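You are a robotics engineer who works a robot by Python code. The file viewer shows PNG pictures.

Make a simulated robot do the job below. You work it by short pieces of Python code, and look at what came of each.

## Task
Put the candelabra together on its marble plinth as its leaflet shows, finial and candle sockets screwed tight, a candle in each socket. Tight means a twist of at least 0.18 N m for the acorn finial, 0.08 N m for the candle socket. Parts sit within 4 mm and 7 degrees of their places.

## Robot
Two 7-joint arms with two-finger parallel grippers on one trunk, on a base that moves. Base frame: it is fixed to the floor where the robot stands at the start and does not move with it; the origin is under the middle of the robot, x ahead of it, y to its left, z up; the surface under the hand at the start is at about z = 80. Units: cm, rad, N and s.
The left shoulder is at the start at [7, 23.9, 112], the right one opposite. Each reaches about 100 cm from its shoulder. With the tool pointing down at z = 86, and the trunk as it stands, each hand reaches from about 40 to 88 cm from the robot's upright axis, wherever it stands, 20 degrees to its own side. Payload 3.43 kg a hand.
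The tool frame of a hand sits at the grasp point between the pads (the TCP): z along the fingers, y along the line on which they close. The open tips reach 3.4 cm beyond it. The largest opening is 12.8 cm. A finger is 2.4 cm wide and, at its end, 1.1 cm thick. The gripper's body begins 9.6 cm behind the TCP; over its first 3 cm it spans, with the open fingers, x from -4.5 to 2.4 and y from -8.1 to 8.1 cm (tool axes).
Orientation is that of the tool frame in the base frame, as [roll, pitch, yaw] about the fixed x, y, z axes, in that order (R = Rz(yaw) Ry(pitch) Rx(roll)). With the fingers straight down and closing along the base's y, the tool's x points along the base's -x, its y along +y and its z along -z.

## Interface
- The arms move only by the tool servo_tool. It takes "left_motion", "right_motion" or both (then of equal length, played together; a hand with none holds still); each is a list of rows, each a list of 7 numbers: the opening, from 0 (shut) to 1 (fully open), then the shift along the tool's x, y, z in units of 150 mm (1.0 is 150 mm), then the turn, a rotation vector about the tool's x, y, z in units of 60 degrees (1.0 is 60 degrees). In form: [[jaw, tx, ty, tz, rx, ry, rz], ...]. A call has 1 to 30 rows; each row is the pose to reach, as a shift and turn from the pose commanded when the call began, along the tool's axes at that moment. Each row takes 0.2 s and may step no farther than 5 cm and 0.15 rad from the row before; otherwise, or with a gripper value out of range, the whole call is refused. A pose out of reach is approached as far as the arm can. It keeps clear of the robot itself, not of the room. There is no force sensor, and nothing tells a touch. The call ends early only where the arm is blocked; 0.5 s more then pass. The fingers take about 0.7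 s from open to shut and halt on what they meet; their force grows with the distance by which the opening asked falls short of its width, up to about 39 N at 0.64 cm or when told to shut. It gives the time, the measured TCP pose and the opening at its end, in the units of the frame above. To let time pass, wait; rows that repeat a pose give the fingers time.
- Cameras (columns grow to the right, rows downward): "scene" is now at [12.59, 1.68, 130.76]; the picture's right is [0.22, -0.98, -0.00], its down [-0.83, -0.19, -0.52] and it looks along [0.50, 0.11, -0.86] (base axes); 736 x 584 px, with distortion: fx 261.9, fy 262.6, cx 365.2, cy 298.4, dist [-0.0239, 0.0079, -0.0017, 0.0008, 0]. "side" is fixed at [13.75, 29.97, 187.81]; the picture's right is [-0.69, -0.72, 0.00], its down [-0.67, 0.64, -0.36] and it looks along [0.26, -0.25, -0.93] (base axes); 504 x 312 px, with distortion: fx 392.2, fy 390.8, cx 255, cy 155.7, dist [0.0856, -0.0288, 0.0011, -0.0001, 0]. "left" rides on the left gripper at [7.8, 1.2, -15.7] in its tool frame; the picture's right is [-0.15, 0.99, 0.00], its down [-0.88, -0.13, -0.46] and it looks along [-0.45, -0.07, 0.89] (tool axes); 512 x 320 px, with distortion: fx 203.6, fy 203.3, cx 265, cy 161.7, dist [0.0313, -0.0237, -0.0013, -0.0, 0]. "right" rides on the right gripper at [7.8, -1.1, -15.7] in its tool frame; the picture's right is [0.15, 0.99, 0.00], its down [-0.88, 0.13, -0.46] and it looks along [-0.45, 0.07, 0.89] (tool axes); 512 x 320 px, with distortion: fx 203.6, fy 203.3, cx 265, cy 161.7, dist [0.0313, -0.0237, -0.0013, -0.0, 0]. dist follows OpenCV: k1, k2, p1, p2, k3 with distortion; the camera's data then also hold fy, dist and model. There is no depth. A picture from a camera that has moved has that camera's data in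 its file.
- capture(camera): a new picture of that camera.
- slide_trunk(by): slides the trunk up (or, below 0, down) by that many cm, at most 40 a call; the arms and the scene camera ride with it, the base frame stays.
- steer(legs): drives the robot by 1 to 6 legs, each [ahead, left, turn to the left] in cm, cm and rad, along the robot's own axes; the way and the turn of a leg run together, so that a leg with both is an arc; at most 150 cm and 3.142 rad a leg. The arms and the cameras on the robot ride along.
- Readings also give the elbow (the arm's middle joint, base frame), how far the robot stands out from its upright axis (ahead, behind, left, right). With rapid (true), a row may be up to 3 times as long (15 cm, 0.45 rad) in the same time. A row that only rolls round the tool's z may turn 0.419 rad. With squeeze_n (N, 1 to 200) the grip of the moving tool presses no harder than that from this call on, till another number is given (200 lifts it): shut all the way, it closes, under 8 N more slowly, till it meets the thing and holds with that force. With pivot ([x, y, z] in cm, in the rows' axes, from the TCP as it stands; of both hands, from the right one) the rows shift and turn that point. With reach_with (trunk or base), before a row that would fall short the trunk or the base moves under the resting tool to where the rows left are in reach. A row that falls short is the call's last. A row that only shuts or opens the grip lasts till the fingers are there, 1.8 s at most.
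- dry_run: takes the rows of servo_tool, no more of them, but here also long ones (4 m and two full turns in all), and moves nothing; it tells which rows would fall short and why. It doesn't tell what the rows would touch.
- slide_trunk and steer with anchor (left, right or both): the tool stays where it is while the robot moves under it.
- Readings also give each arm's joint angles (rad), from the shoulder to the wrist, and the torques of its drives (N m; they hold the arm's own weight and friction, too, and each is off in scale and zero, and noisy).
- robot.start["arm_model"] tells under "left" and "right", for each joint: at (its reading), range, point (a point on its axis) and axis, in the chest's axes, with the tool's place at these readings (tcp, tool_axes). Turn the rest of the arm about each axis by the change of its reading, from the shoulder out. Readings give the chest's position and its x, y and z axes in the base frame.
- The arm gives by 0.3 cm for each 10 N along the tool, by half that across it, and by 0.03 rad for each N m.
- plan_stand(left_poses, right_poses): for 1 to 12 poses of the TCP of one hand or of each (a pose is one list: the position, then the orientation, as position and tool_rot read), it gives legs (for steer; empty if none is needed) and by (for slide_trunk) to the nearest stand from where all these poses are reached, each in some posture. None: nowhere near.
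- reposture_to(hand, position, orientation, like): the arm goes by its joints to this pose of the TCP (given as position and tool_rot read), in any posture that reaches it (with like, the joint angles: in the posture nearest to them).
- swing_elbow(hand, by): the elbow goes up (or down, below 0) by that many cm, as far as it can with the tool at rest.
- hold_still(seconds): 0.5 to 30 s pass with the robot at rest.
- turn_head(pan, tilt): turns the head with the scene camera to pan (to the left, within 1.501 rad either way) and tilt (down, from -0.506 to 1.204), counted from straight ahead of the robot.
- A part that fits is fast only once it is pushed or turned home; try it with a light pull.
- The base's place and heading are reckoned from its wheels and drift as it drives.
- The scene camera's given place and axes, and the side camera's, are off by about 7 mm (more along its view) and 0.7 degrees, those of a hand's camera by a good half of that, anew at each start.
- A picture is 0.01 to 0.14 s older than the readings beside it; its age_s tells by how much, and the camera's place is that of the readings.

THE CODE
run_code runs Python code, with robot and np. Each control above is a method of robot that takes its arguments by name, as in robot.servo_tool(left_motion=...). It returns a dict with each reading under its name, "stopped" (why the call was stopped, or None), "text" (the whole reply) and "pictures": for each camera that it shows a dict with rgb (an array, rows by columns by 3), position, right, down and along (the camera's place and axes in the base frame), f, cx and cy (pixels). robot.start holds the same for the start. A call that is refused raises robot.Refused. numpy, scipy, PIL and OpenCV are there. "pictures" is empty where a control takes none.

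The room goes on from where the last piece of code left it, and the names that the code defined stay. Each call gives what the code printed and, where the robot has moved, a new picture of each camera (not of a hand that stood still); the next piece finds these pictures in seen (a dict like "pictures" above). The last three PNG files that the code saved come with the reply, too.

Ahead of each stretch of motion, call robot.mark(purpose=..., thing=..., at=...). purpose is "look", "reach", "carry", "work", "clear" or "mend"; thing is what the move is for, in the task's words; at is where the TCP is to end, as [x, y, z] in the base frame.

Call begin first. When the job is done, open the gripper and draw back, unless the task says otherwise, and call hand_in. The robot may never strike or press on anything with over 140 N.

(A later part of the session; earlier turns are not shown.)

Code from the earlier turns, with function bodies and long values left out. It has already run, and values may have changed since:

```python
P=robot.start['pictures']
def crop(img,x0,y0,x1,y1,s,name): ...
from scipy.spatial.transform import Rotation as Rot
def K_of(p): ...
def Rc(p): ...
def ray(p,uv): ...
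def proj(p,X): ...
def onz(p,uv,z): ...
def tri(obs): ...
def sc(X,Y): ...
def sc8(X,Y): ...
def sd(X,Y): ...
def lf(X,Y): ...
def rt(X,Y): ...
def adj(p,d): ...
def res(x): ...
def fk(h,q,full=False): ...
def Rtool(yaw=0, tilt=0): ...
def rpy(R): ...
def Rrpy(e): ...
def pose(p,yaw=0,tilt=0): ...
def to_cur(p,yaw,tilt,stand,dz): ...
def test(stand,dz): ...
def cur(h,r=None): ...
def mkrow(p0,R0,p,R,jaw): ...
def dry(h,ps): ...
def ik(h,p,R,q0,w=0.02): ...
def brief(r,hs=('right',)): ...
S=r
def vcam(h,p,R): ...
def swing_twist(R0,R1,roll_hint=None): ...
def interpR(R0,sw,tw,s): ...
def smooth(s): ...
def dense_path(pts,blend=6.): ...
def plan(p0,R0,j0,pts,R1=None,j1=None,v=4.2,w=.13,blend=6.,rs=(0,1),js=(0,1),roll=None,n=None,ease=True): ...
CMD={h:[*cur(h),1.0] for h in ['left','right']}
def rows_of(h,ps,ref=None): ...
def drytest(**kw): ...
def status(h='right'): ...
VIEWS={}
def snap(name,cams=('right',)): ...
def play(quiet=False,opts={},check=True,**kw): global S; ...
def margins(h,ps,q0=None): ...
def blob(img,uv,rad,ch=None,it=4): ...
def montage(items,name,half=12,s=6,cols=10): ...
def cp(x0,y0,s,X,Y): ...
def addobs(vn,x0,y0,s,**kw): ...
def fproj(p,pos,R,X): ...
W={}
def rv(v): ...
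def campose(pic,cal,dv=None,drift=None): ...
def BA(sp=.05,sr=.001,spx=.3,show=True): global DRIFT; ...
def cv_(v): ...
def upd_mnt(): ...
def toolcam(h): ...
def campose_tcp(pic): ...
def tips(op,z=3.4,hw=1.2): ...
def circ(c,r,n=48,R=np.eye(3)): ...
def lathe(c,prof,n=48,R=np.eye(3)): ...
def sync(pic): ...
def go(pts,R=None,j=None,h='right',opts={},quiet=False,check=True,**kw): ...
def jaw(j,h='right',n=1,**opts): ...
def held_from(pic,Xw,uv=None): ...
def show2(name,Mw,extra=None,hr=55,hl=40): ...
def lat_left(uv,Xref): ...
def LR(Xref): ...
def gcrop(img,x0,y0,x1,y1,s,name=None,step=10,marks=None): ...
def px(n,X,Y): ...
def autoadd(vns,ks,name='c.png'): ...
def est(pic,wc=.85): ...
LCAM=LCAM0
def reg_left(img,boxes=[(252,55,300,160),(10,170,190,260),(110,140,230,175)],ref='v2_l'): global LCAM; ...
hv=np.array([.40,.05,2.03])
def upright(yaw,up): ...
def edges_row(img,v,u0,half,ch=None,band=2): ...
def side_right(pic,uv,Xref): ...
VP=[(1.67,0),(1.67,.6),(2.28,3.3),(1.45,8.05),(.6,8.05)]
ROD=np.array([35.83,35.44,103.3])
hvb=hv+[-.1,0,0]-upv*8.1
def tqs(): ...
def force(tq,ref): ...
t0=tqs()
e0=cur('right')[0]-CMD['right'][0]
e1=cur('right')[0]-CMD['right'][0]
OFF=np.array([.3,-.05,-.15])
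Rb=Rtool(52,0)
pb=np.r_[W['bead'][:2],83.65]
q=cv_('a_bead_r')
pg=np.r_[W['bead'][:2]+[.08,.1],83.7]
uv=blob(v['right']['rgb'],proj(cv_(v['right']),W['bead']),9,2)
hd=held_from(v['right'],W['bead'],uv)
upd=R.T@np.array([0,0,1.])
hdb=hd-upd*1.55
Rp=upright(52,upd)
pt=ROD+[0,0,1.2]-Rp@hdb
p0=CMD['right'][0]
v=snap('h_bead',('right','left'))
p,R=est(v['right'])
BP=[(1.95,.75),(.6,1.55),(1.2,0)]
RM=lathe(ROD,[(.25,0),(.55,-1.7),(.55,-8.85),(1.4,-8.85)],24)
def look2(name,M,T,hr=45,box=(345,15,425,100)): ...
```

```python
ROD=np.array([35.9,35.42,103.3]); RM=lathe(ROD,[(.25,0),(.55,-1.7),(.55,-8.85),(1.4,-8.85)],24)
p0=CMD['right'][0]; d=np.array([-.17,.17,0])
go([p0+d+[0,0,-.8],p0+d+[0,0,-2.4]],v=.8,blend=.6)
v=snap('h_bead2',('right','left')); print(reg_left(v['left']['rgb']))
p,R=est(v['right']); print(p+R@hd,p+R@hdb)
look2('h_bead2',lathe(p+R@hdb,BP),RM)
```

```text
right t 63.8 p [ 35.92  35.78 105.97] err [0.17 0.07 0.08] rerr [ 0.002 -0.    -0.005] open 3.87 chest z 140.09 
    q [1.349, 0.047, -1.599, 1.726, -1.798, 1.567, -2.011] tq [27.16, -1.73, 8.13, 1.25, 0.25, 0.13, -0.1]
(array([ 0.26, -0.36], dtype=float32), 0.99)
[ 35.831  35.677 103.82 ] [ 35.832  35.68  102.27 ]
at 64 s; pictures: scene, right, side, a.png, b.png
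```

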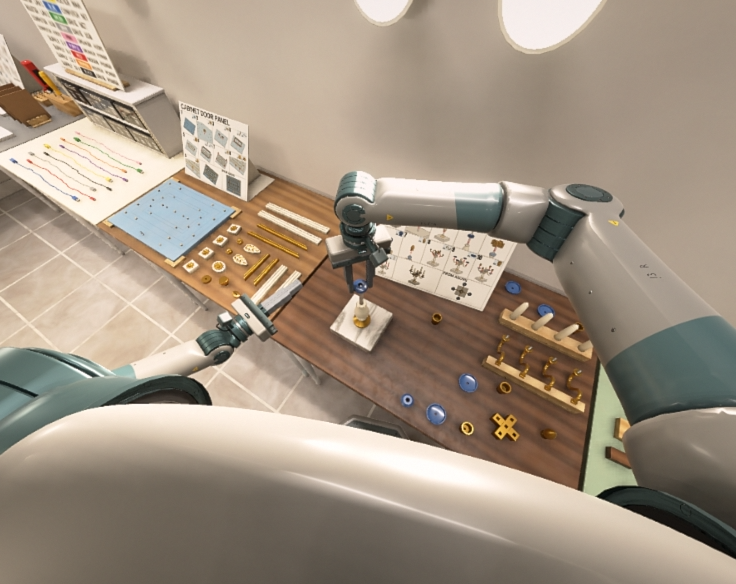

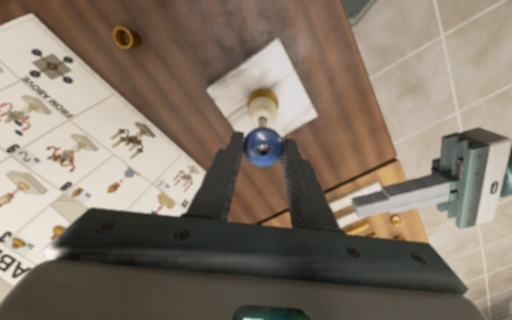

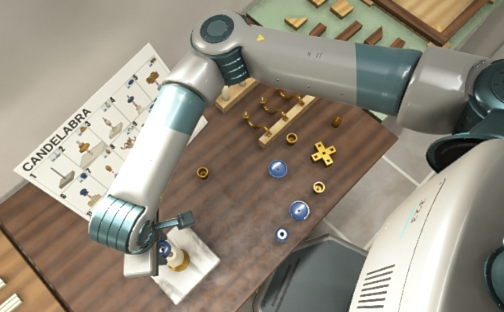

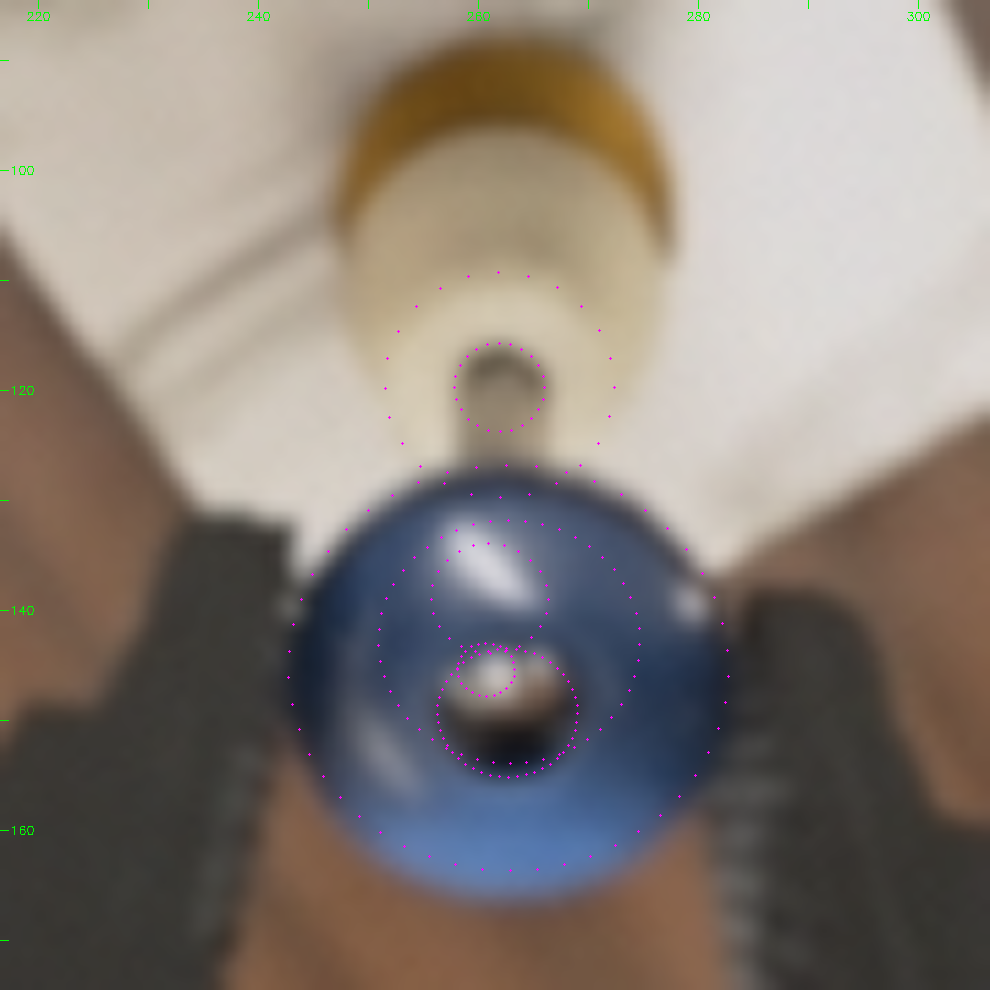

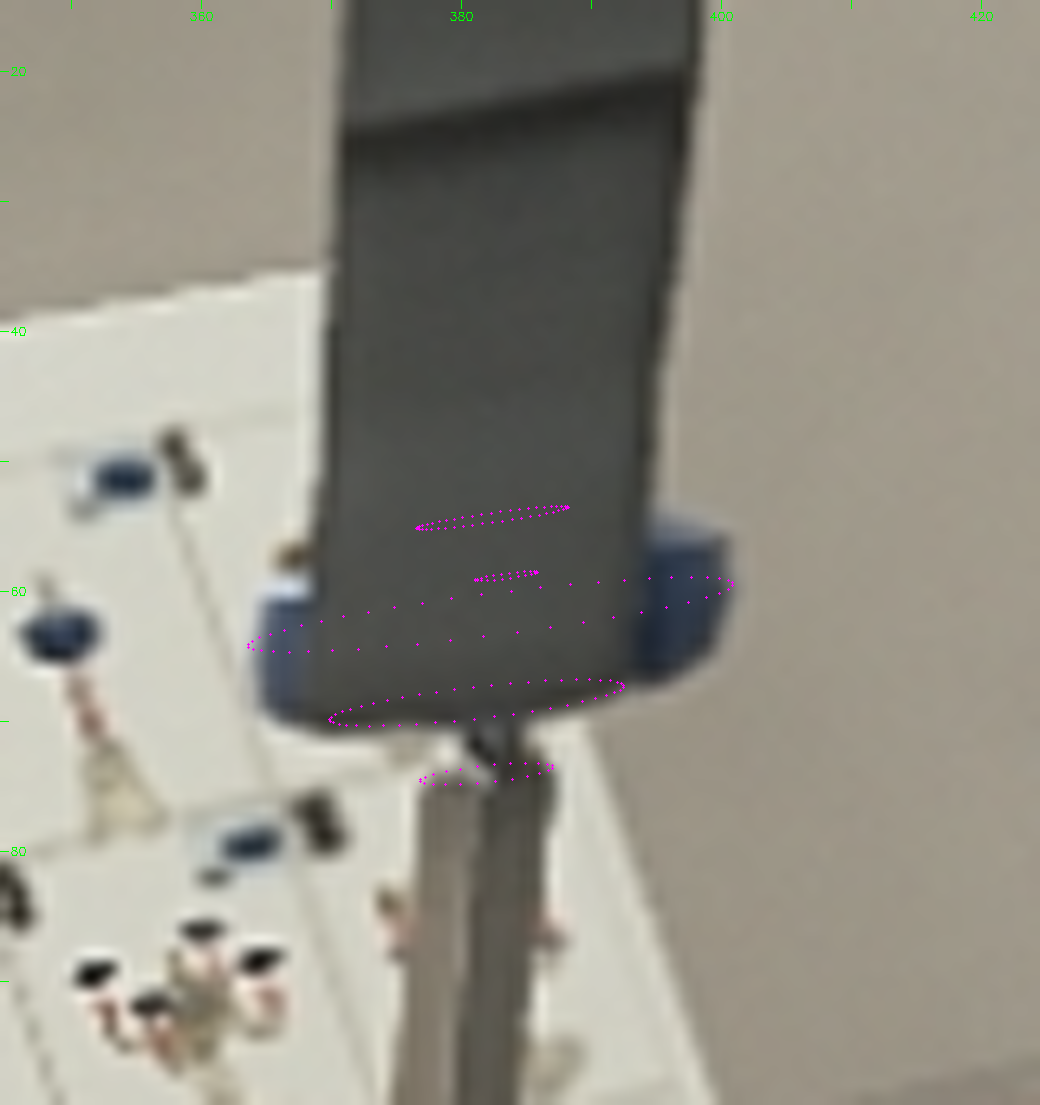

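```python
p0=CMD['right'][0]
go([p0+[.05,-.21,-.3]],n=2)
v=snap('h_bead3',('right','left')); print(reg_left(v['left']['rgb']))
p,R=est(v['right']); print(p+R@hd,p+R@hdb)
look2('h_bead3',lathe(p+R@hdb,BP),RM)
```

```text
right t 64.7 p [ 35.91  35.37 105.58] err [ 0.11 -0.13 -0.01] rerr [ 0.002 -0.    -0.005] open 3.87 chest z 140.09 
    q [1.344, 0.054, -1.604, 1.73, -1.805, 1.564, -2.011] tq [26.86, -1.65, 7.93, 1.59, 0.26, 0.06, 0.0]
(array([ 0.25, -0.33], dtype=float32), 0.99)
[ 35.8    35.42  103.404] [ 35.8    35.423 101.854]
at 65 s; pictures: scene, right, side, a.png, b.png
```

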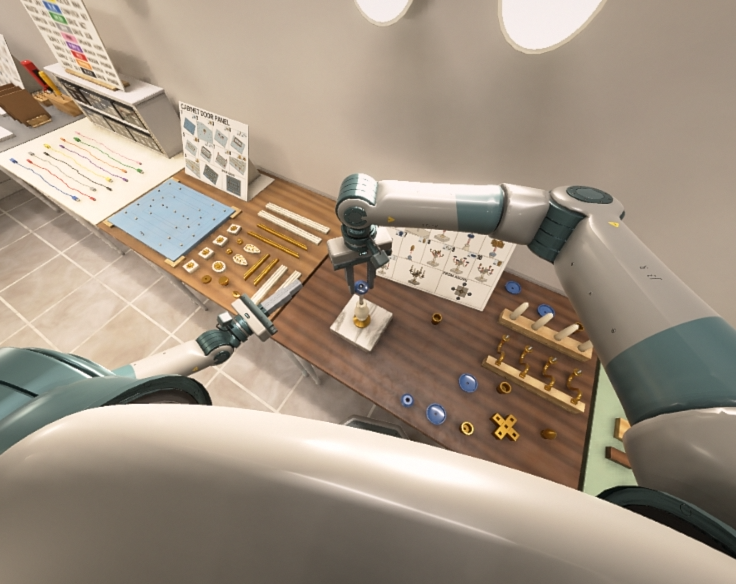

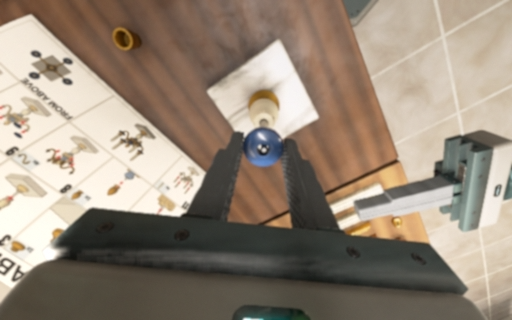

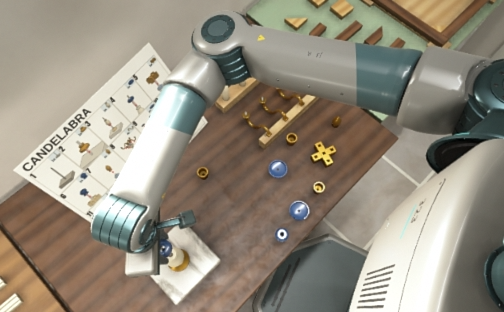

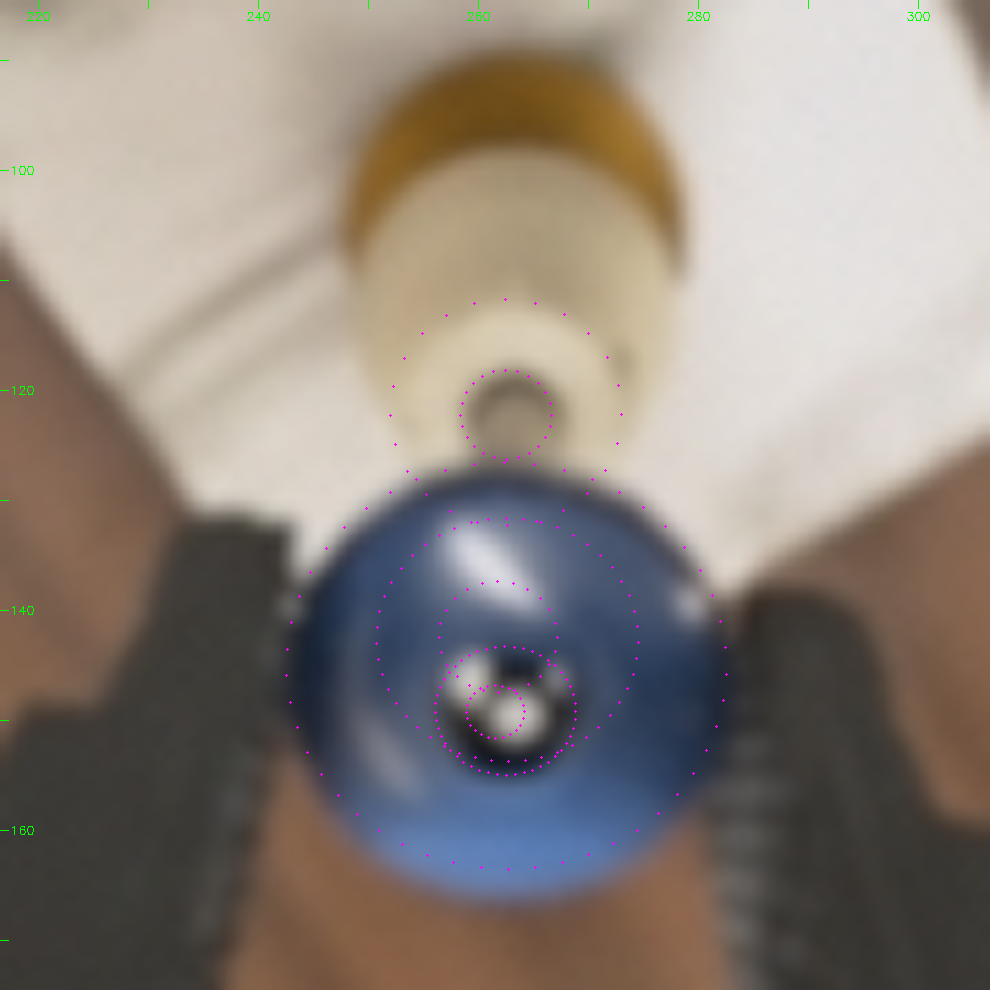

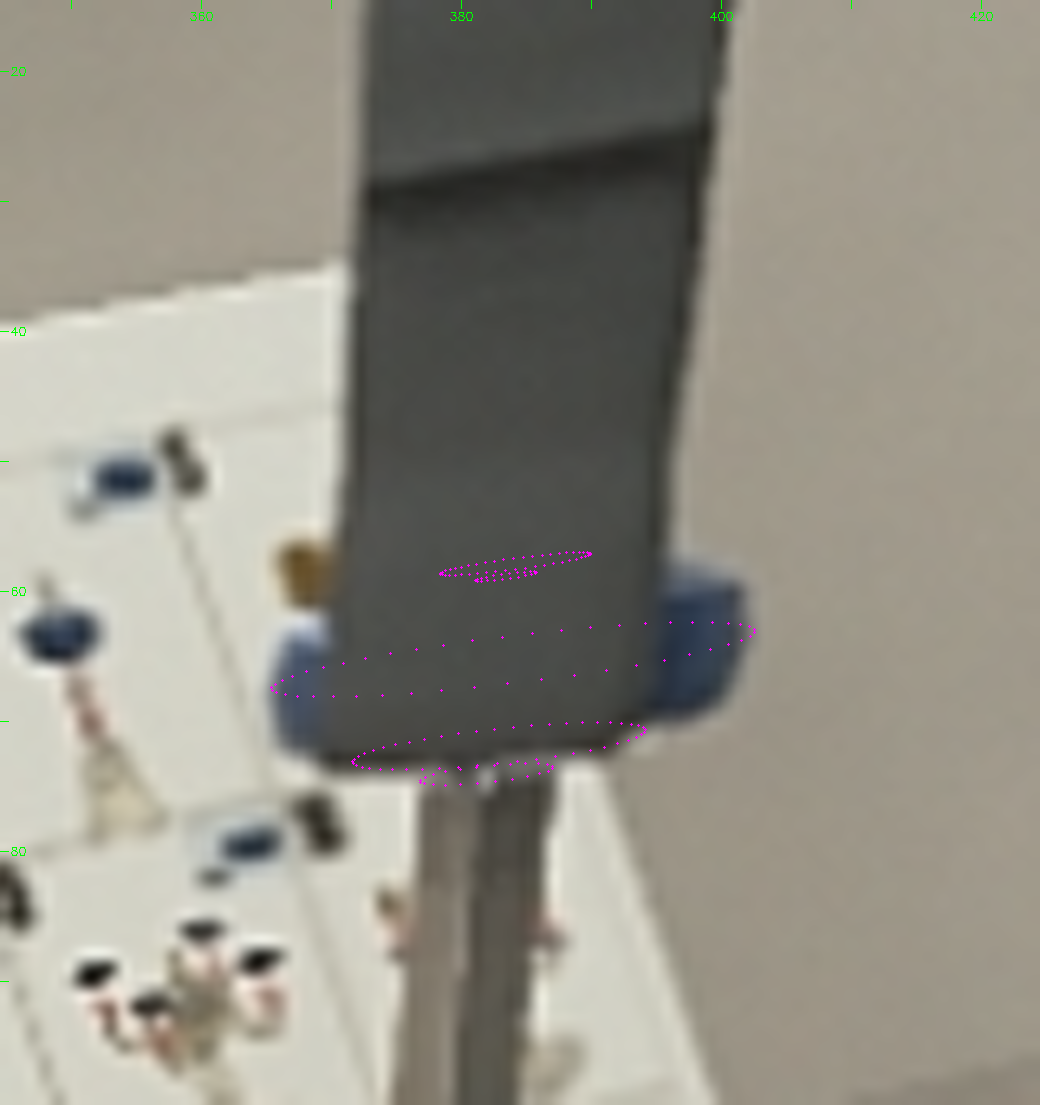

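```python
t0=tqs(); e0=cur('right')[0]-CMD['right'][0]
go([CMD['right'][0]+[0,0,-1.0]],v=.4)
e1=cur('right')[0]-CMD['right'][0]; f=force(tqs(),t0); print(f,e1-e0)
assert f[2]<6 and e1[2]-e0[2]<.3
go([CMD['right'][0]+[0.02,0,-6.3]],v=1.4); print(force(tqs(),t0))
v=snap('h_bead4',('right','left')); print(reg_left(v['left']['rgb']))
p,R=est(v['right']); print(p+R@hd,p+R@hdb)
look2('h_bead4',lathe(p+R@hdb,BP),RM,box=(335,70,425,160))
```

```text
right t 65.9 p [ 36.04  35.45 104.57] err [ 0.24 -0.05 -0.02] rerr [ 0.002 -0.    -0.005] open 3.87 chest z 140.09 
    q [1.332, 0.052, -1.614, 1.721, -1.819, 1.552, -2.014] tq [27.2, -2.59, 7.88, 1.48, 0.22, 0.12, -0.17]
[-0.   0.1 -0.5] [ 0.13  0.08 -0.01]
right t 67.7 p [36.05 35.54 98.26] err [ 0.23  0.04 -0.03] rerr [ 0.005  0.005 -0.002] open 3.87 chest z 140.22 
    q [1.244, 0.049, -1.672, 1.653, -1.906, 1.484, -2.058] tq [27.44, -0.43, 7.49, 0.35, -0.63, 0.6, -0.24]
[-3.7  0.6  1.1]
(array([ 0.28, -0.37], dtype=float32), 0.989)
[35.904 35.518 96.168] [35.896 35.522 94.618]
at 68 s; pictures: scene, right, side, a.png, b.png
```

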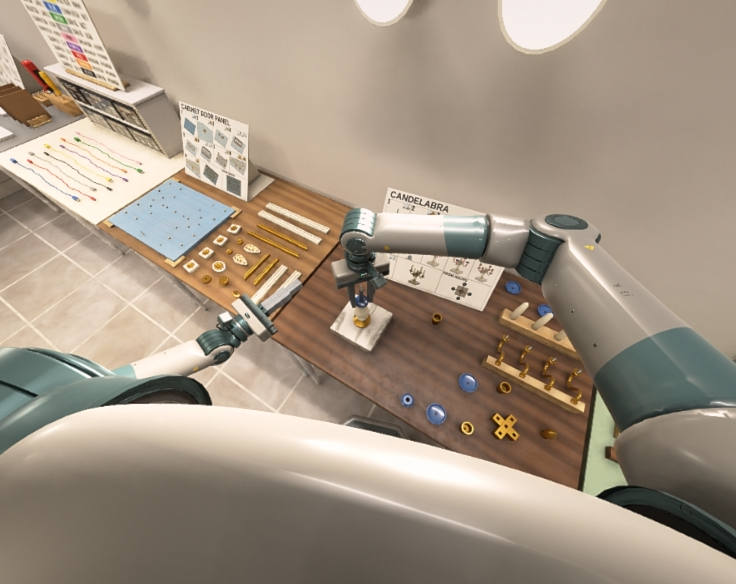

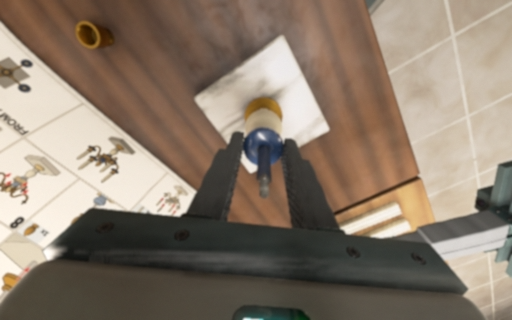

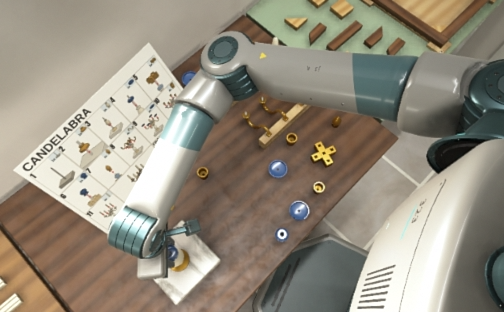

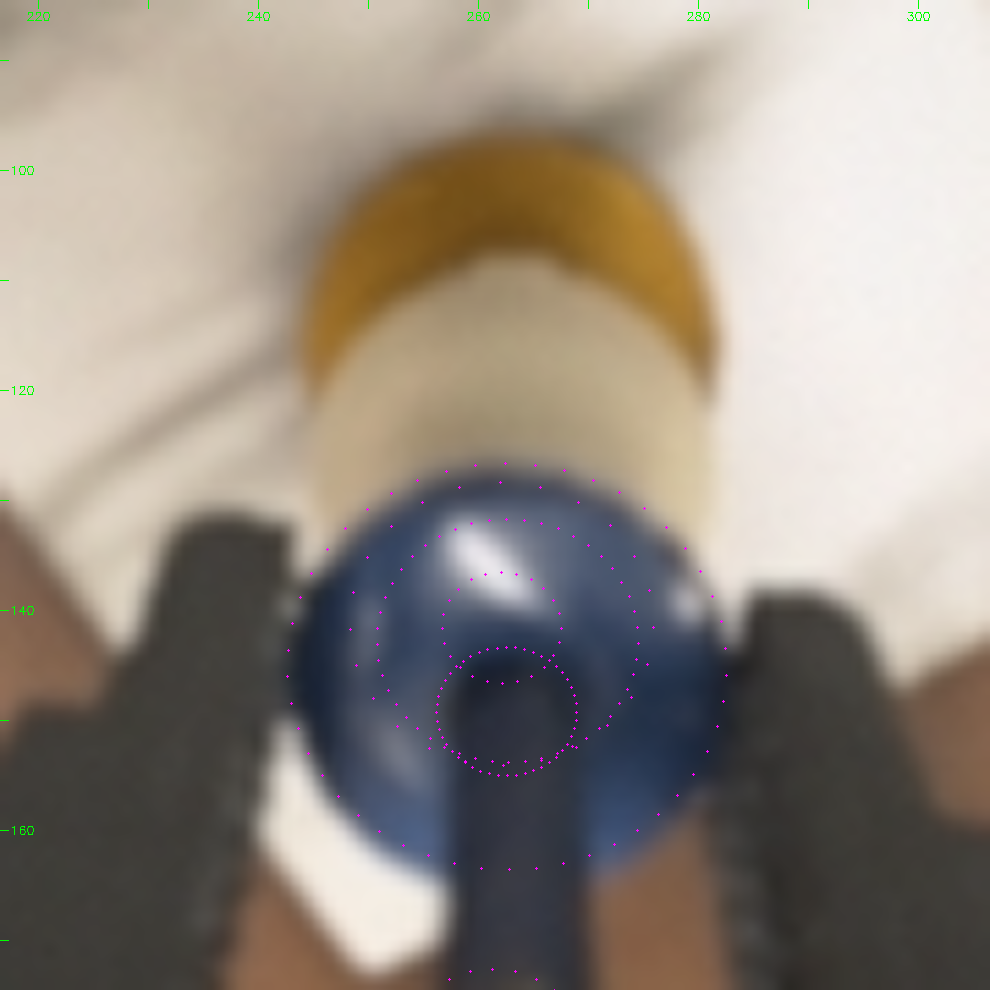

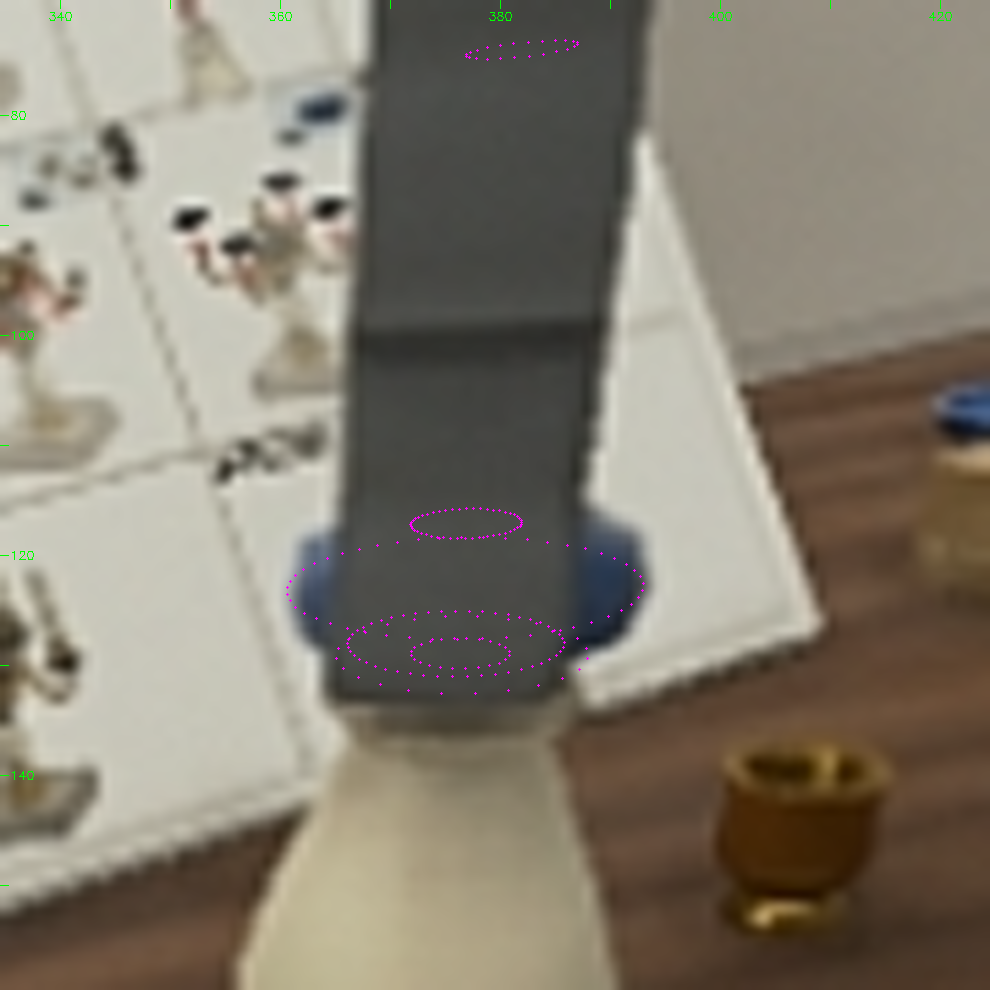

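```python
p0=CMD['right'][0]
robot.mark(purpose='clear',thing='flat blue bead',at=list(map(float,p0+[-3,-4,3])))
jaw(6.0/12.8,squeeze_n=12)
hs=[cp(300,185,4,*x) for x in [(685,678),(612,698),(648,772),(719,751)]]
H=np.array([onz(cv_('s0_s'),u,82.42) for u in hs]); print(H,H.mean(0))
print([np.degrees(np.arctan2(*(h-H.mean(0))[1::-1])).round(1) for h in H],np.linalg.norm(H-H.mean(0),axis=1))
def Rz(a): return Rot.from_euler('z',a,degrees=True).as_matrix()
def sq(c,hw,n=4): 
    t=np.linspace(-1,1,n+1)[:-1]*hw
    return np.array(c)+np.vstack([np.c_[t,0*t-hw,0*t],np.c_[0*t+hw,t,0*t],np.c_[-t,0*t+hw,0*t],np.c_[0*t-hw,-t,0*t]])
def hubmodel(c,a,L=3.75,w=1.05,s=2.55,hw=.42,H=2.5,R=None):
    out=[sq([0,0,0],hw,2)]
    for k in range(4):
        pts=[[x,y,0] for x in np.linspace(w,L,5) for y in(-w,w)]+[[L,y,0] for y in(-w/2,0,w/2)]+[[L,y,-z] for y in(-w,w) for z in(H/2,H)]
        out.append(np.vstack([pts,sq([s,0,0],hw,2)])@Rz(90*k).T)
    return np.array(c)+np.vstack(out)@(Rz(a) if R is None else R).T
ang=np.mean([(np.degrees(np.arctan2(*(h-H.mean(0))[1::-1]))+45)%90-45 for h in H]); print(ang)
M=hubmodel(W['hub'],ang,s=np.linalg.norm(H-H.mean(0),axis=1).mean())
gcrop(P['scene']['rgb'],435,338,495,398,16,'a.png',marks=proj(cv_('s0_s'),M))
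gcrop(VIEWS['g_vase_r']['rgb'],295,155,365,225,14,'b.png',marks=proj(cv_('g_vase_r'),M))
```

```text
right t 68.2 p [36.3  35.41 98.06] err [ 0.48 -0.09 -0.23] rerr [ 0.004 -0.    -0.004] open 5.96 chest z 140.16 
    q [1.244, 0.052, -1.676, 1.658, -1.915, 1.48, -2.054] tq [27.42, -2.78, 7.65, 2.24, 0.27, 0.21, -0.07]
[[ 33.061 -14.539  82.42 ]
 [ 31.325 -11.168  82.42 ]
 [ 28.162 -12.978  82.42 ]
 [ 29.834 -16.157  82.42 ]] [ 30.595 -13.71   82.42 ]
[np.float64(-18.6), np.float64(74.0), np.float64(163.2), np.float64(-107.3)] [2.601 2.645 2.542 2.563]
-17.15054346782562
at 68 s; pictures: scene, right, left, side, a.png, b.png
```

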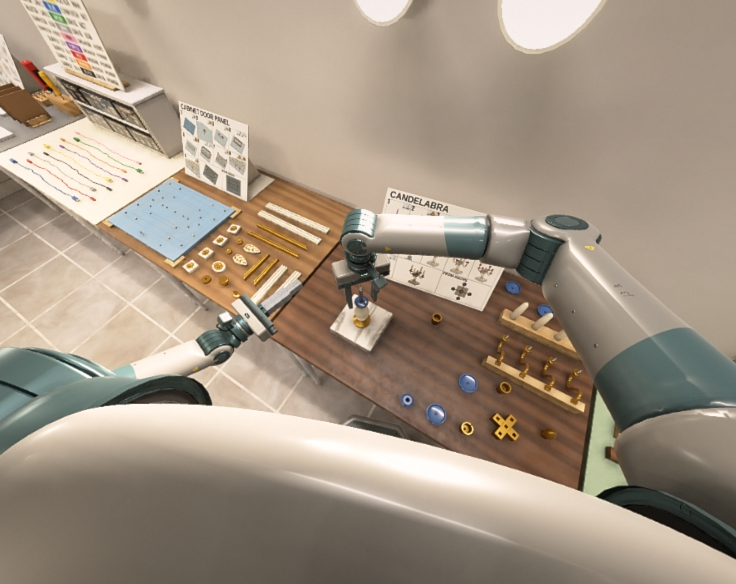

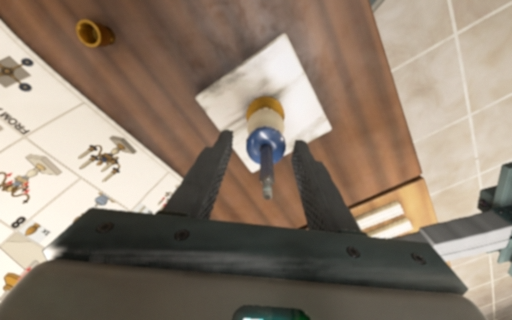

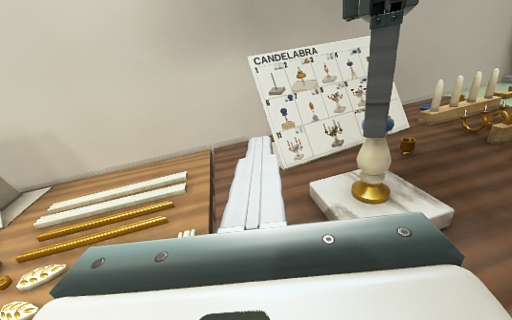

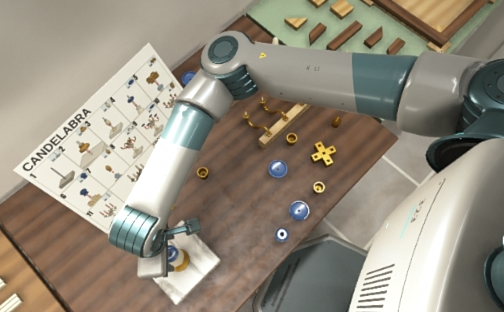

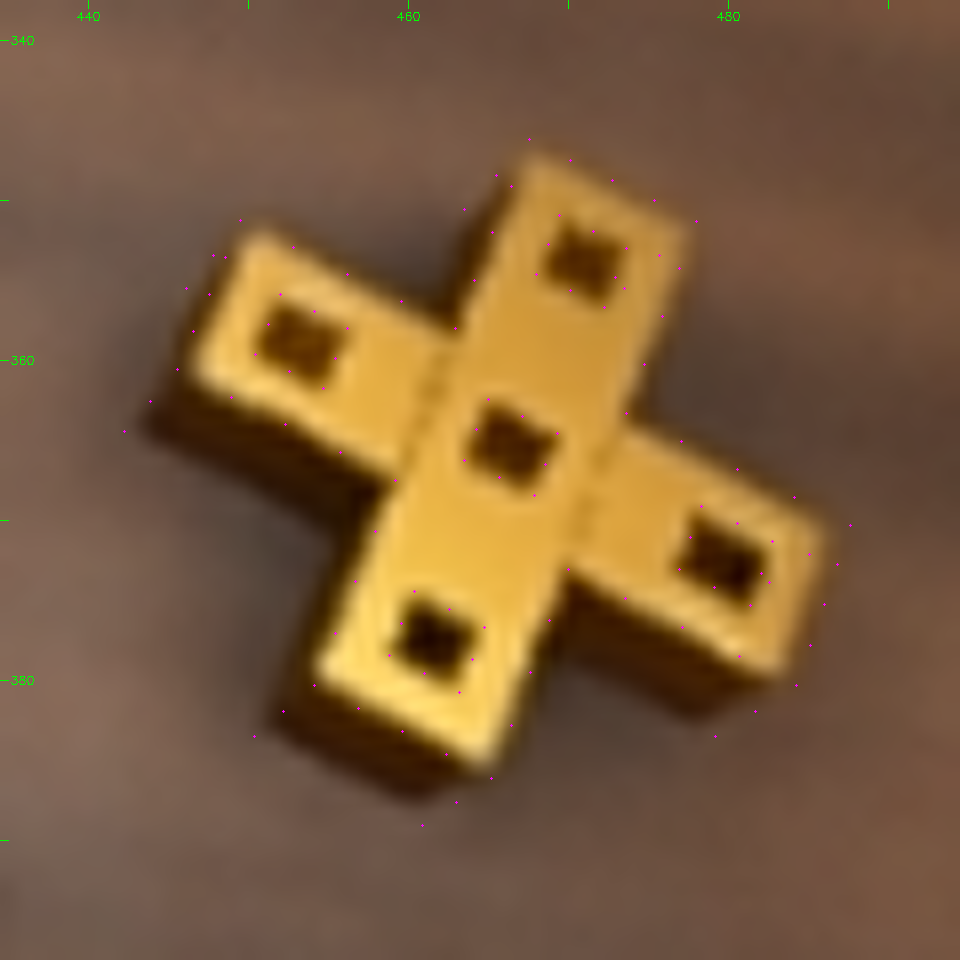

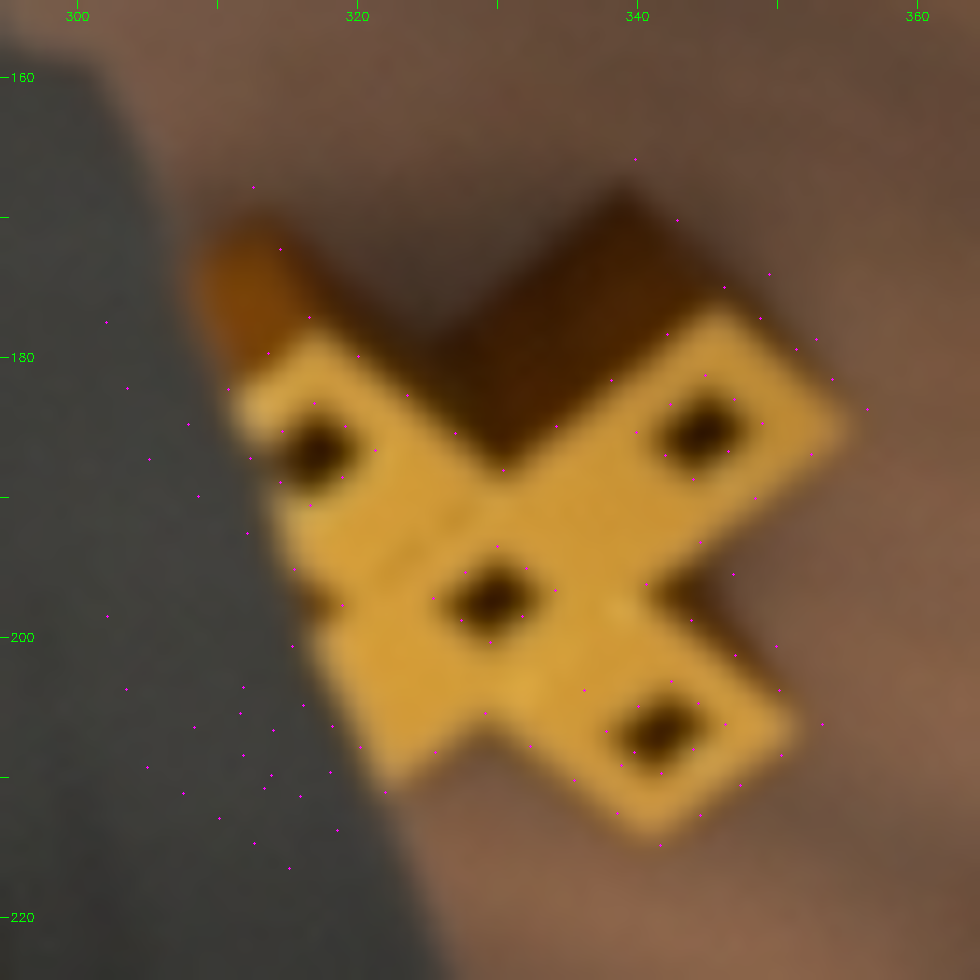

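```python
CMD['right'][0]=CMD['right'][0]+[.1,0,-.05]; p0=CMD['right'][0]
Rh=Rtool(-17.2,0); ph=np.r_[W['hub'][:2],84.0]
robot.mark(purpose='reach',thing='brass hub',at=list(map(float,ph)))
go([p0+[-2.8,-4.4,2.5],[36,10,99],ph+[2,2,9],ph+[0,0,4.2]],Rh,9.6/12.8,blend=6,rs=(.15,.9),js=(.2,.8))
v=snap('a_hub',('right','left')); print(reg_left(v['left']['rgb']))
q=cv_('a_hub_r'); print(est(v['right'])[0]-CMD['right'][0])
HM=dict(L=3.6,w=1.0,s=2.6,hw=.41,H=2.45)
gcrop(v['right']['rgb'],205,75,325,195,9,'a.png',marks=proj(q,hubmodel(W['hub'],-17.2,**HM)))
gcrop(v['left']['rgb'],340,45,420,145,11,'b.png',marks=proj(LCAM,np.vstack([lathe(ROD*[1,1,0]+[0,0,94.45],BP),lathe(ROD,[(.25,0),(.55,-1.7)],16)])))
```

```text
right t 73.6 p [ 30.65 -13.61  88.03] err [ 0.01  0.16 -0.17] rerr [ 0.003  0.001 -0.001] open 9.76 chest z 140.25 
    q [0.749, 1.21, -1.745, 2.374, -2.51, 1.192, -1.105] tq [10.45, 12.13, 3.12, 5.4, 0.45, 0.07, -0.15]
(array([-0.03, -0.17], dtype=float32), 0.997)
[ 0.04   0.138 -0.194]
at 74 s; pictures: scene, right, left, side, a.png, b.png
```

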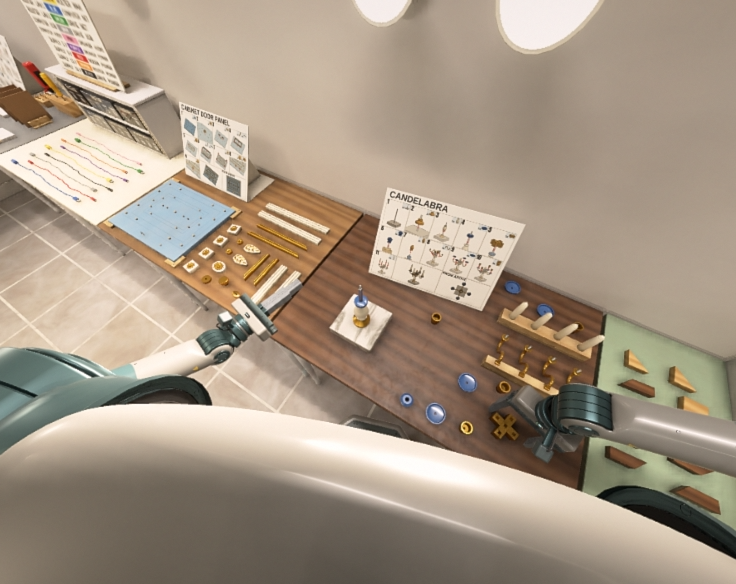

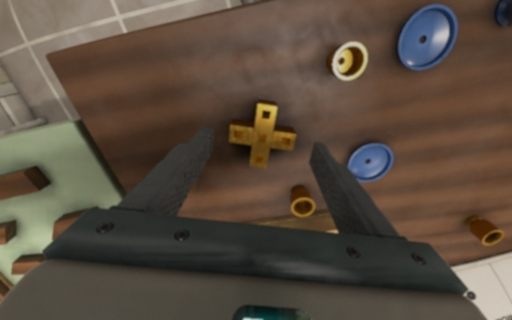

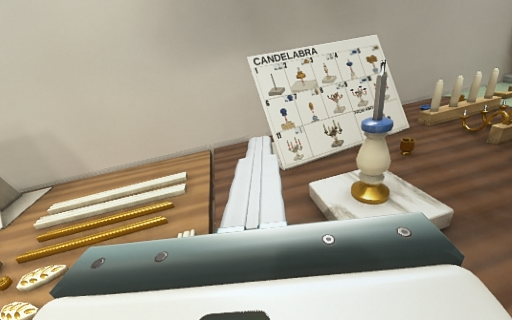

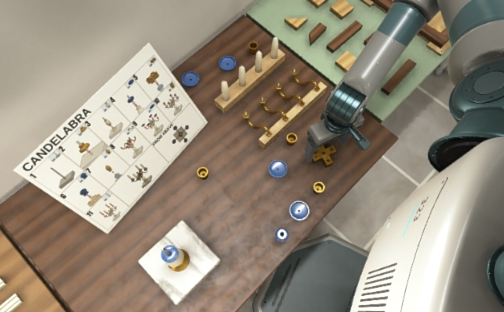

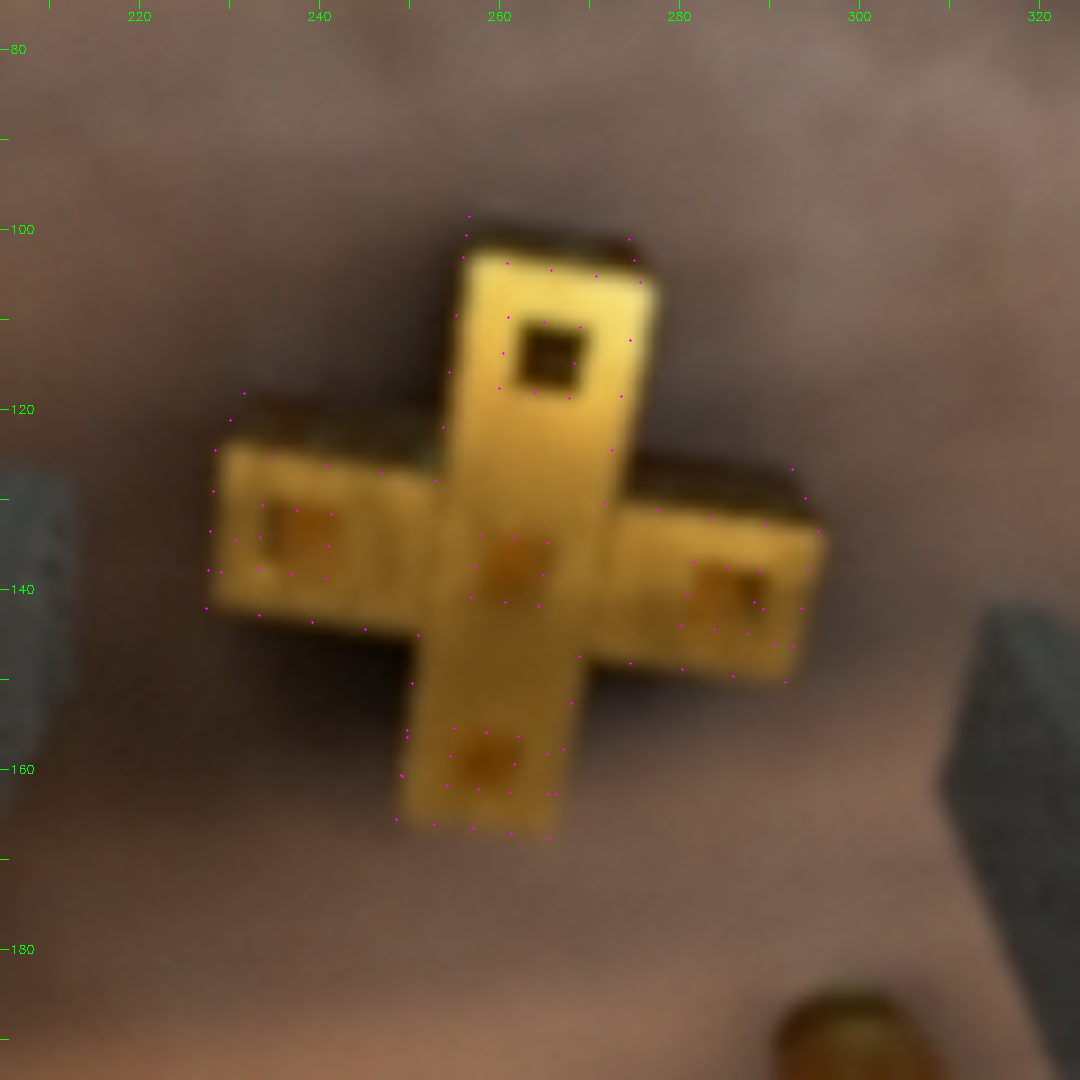

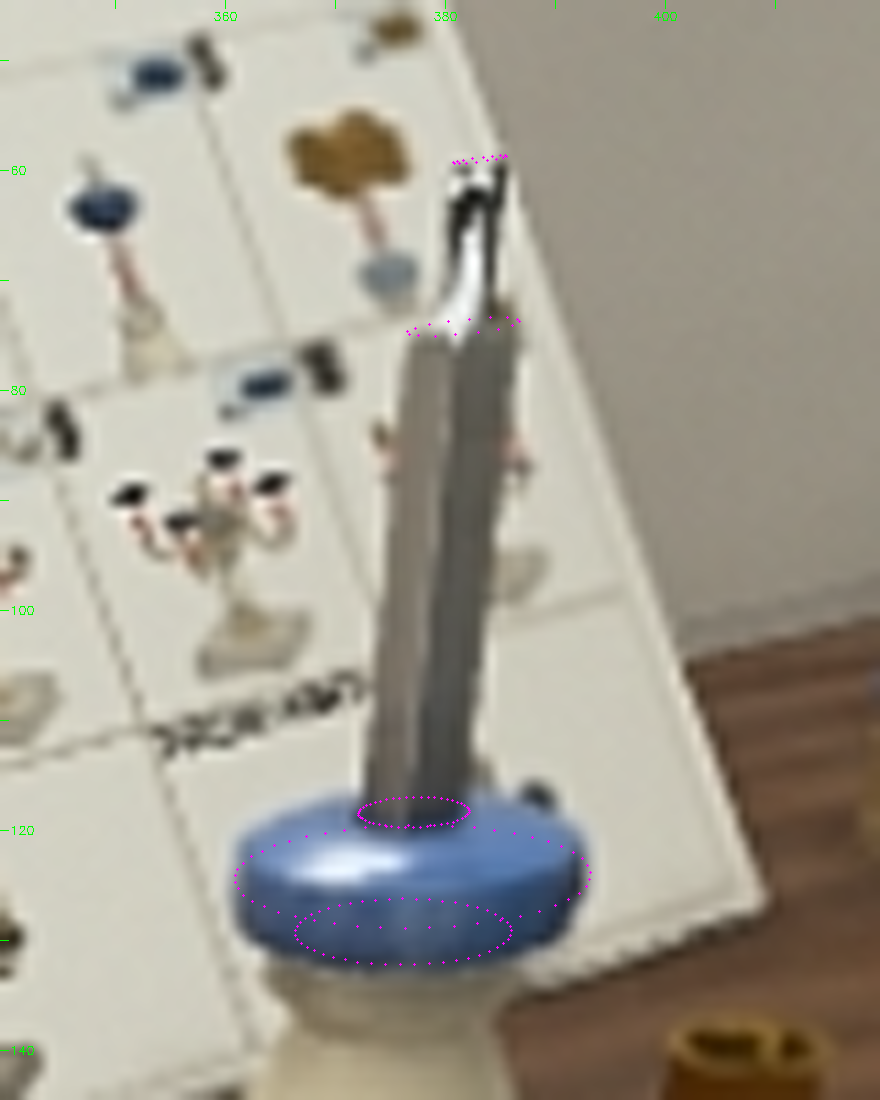

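```python
HC=np.array([30.67,-13.68,82.42]); pg=np.r_[HC[:2],84.0]
go([pg-[.03,.1,-.12]],v=1.8,j=8.8/12.8)
jaw(0,squeeze_n=14)
v=snap('g_hub',('right',)); p,R=est(v['right']); print(p)
uph=R.T@np.array([0,0,1.]); hh=R.T@(HC-p); print(hh); Rhh=R.T@Rz(-17.2)
gcrop(v['right']['rgb'],205,95,325,205,9,'c.png',marks=proj(toolcam('right'),hubmodel(hh,0,R=Rhh,**HM)))
hh[1]=0.03; hhb=hh-uph*2.48
PYAW=1.85
Rp=upright(PYAW,uph); pt=ROD+[0,0,1.0]-Rp@hhb-[.12,-.03,0]
robot.mark(purpose='carry',thing='brass hub',at=list(map(float,ROD*[1,1,0]+[0,0,95.93]-Rp@hhb)))
p0=CMD['right'][0]
go([p0+[1.5,0,8],[38,8,104],pt+[0,-7,2.5],pt+[0,0,2.2],pt],Rp,blend=6,v=4,rs=(.1,.8))
v=snap('h_hub',('right','left')); print(reg_left(v['left']['rgb']))
p,R=est(v['right']); print(p+R@hh,p+R@hhb, p-CMD['right'][0])
def rodsq(z): return sq([0,0,0],.39,2)@Rz(PYAW).T+np.r_[ROD[:2],z]
RM=np.vstack([lathe(ROD,[(.25,0),(1.95,-8.0),(.55,-7.37)],24),rodsq(101.6)])
look2('h_hub',hubmodel(p+R@hh,0,R=R@Rtool(0,0).T,**HM),RM,hr=55,box=(335,5,435,90))
```

```text
right t 74.9 p [ 30.82 -13.91  84.05] err [ 0.18 -0.13 -0.07] rerr [ 0.002  0.003 -0.001] open 8.86 chest z 140.05 
    q [0.723, 1.162, -1.789, 2.272, -2.557, 1.124, -1.094] tq [10.48, 12.49, 2.19, 5.01, 0.29, 0.04, -0.01]
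right t 76.5 p [ 30.84 -13.95  84.03] err [ 0.2  -0.17 -0.09] rerr [ 0.003  0.002 -0.001] open 7.22 chest z 140.05 
    q [0.721, 1.164, -1.787, 2.272, -2.559, 1.121, -1.096] tq [10.37, 12.93, 3.05, 6.23, 0.31, 0.21, -0.04]
[ 30.802 -13.794  84.102]
[0.154 0.065 1.683]
right t 80.8 p [ 36.09  35.58 108.32] err [ 0.15  0.16 -0.14] rerr [ 0.004 -0.004 -0.002] open 7.22 chest z 139.88 
    q [1.326, 0.056, -1.51, 1.751, -1.808, 1.649, -1.141] tq [27.85, -1.88, 8.4, 1.92, 0.24, 0.09, -0.05]
(array([ 0.25, -0.32], dtype=float32), 0.991)
[ 35.824  35.668 106.643] [ 35.832  35.678 104.163] [ 0.038  0.211 -0.137]
at 81 s; pictures: scene, right, left, side, c.png, a.png, b.png
```

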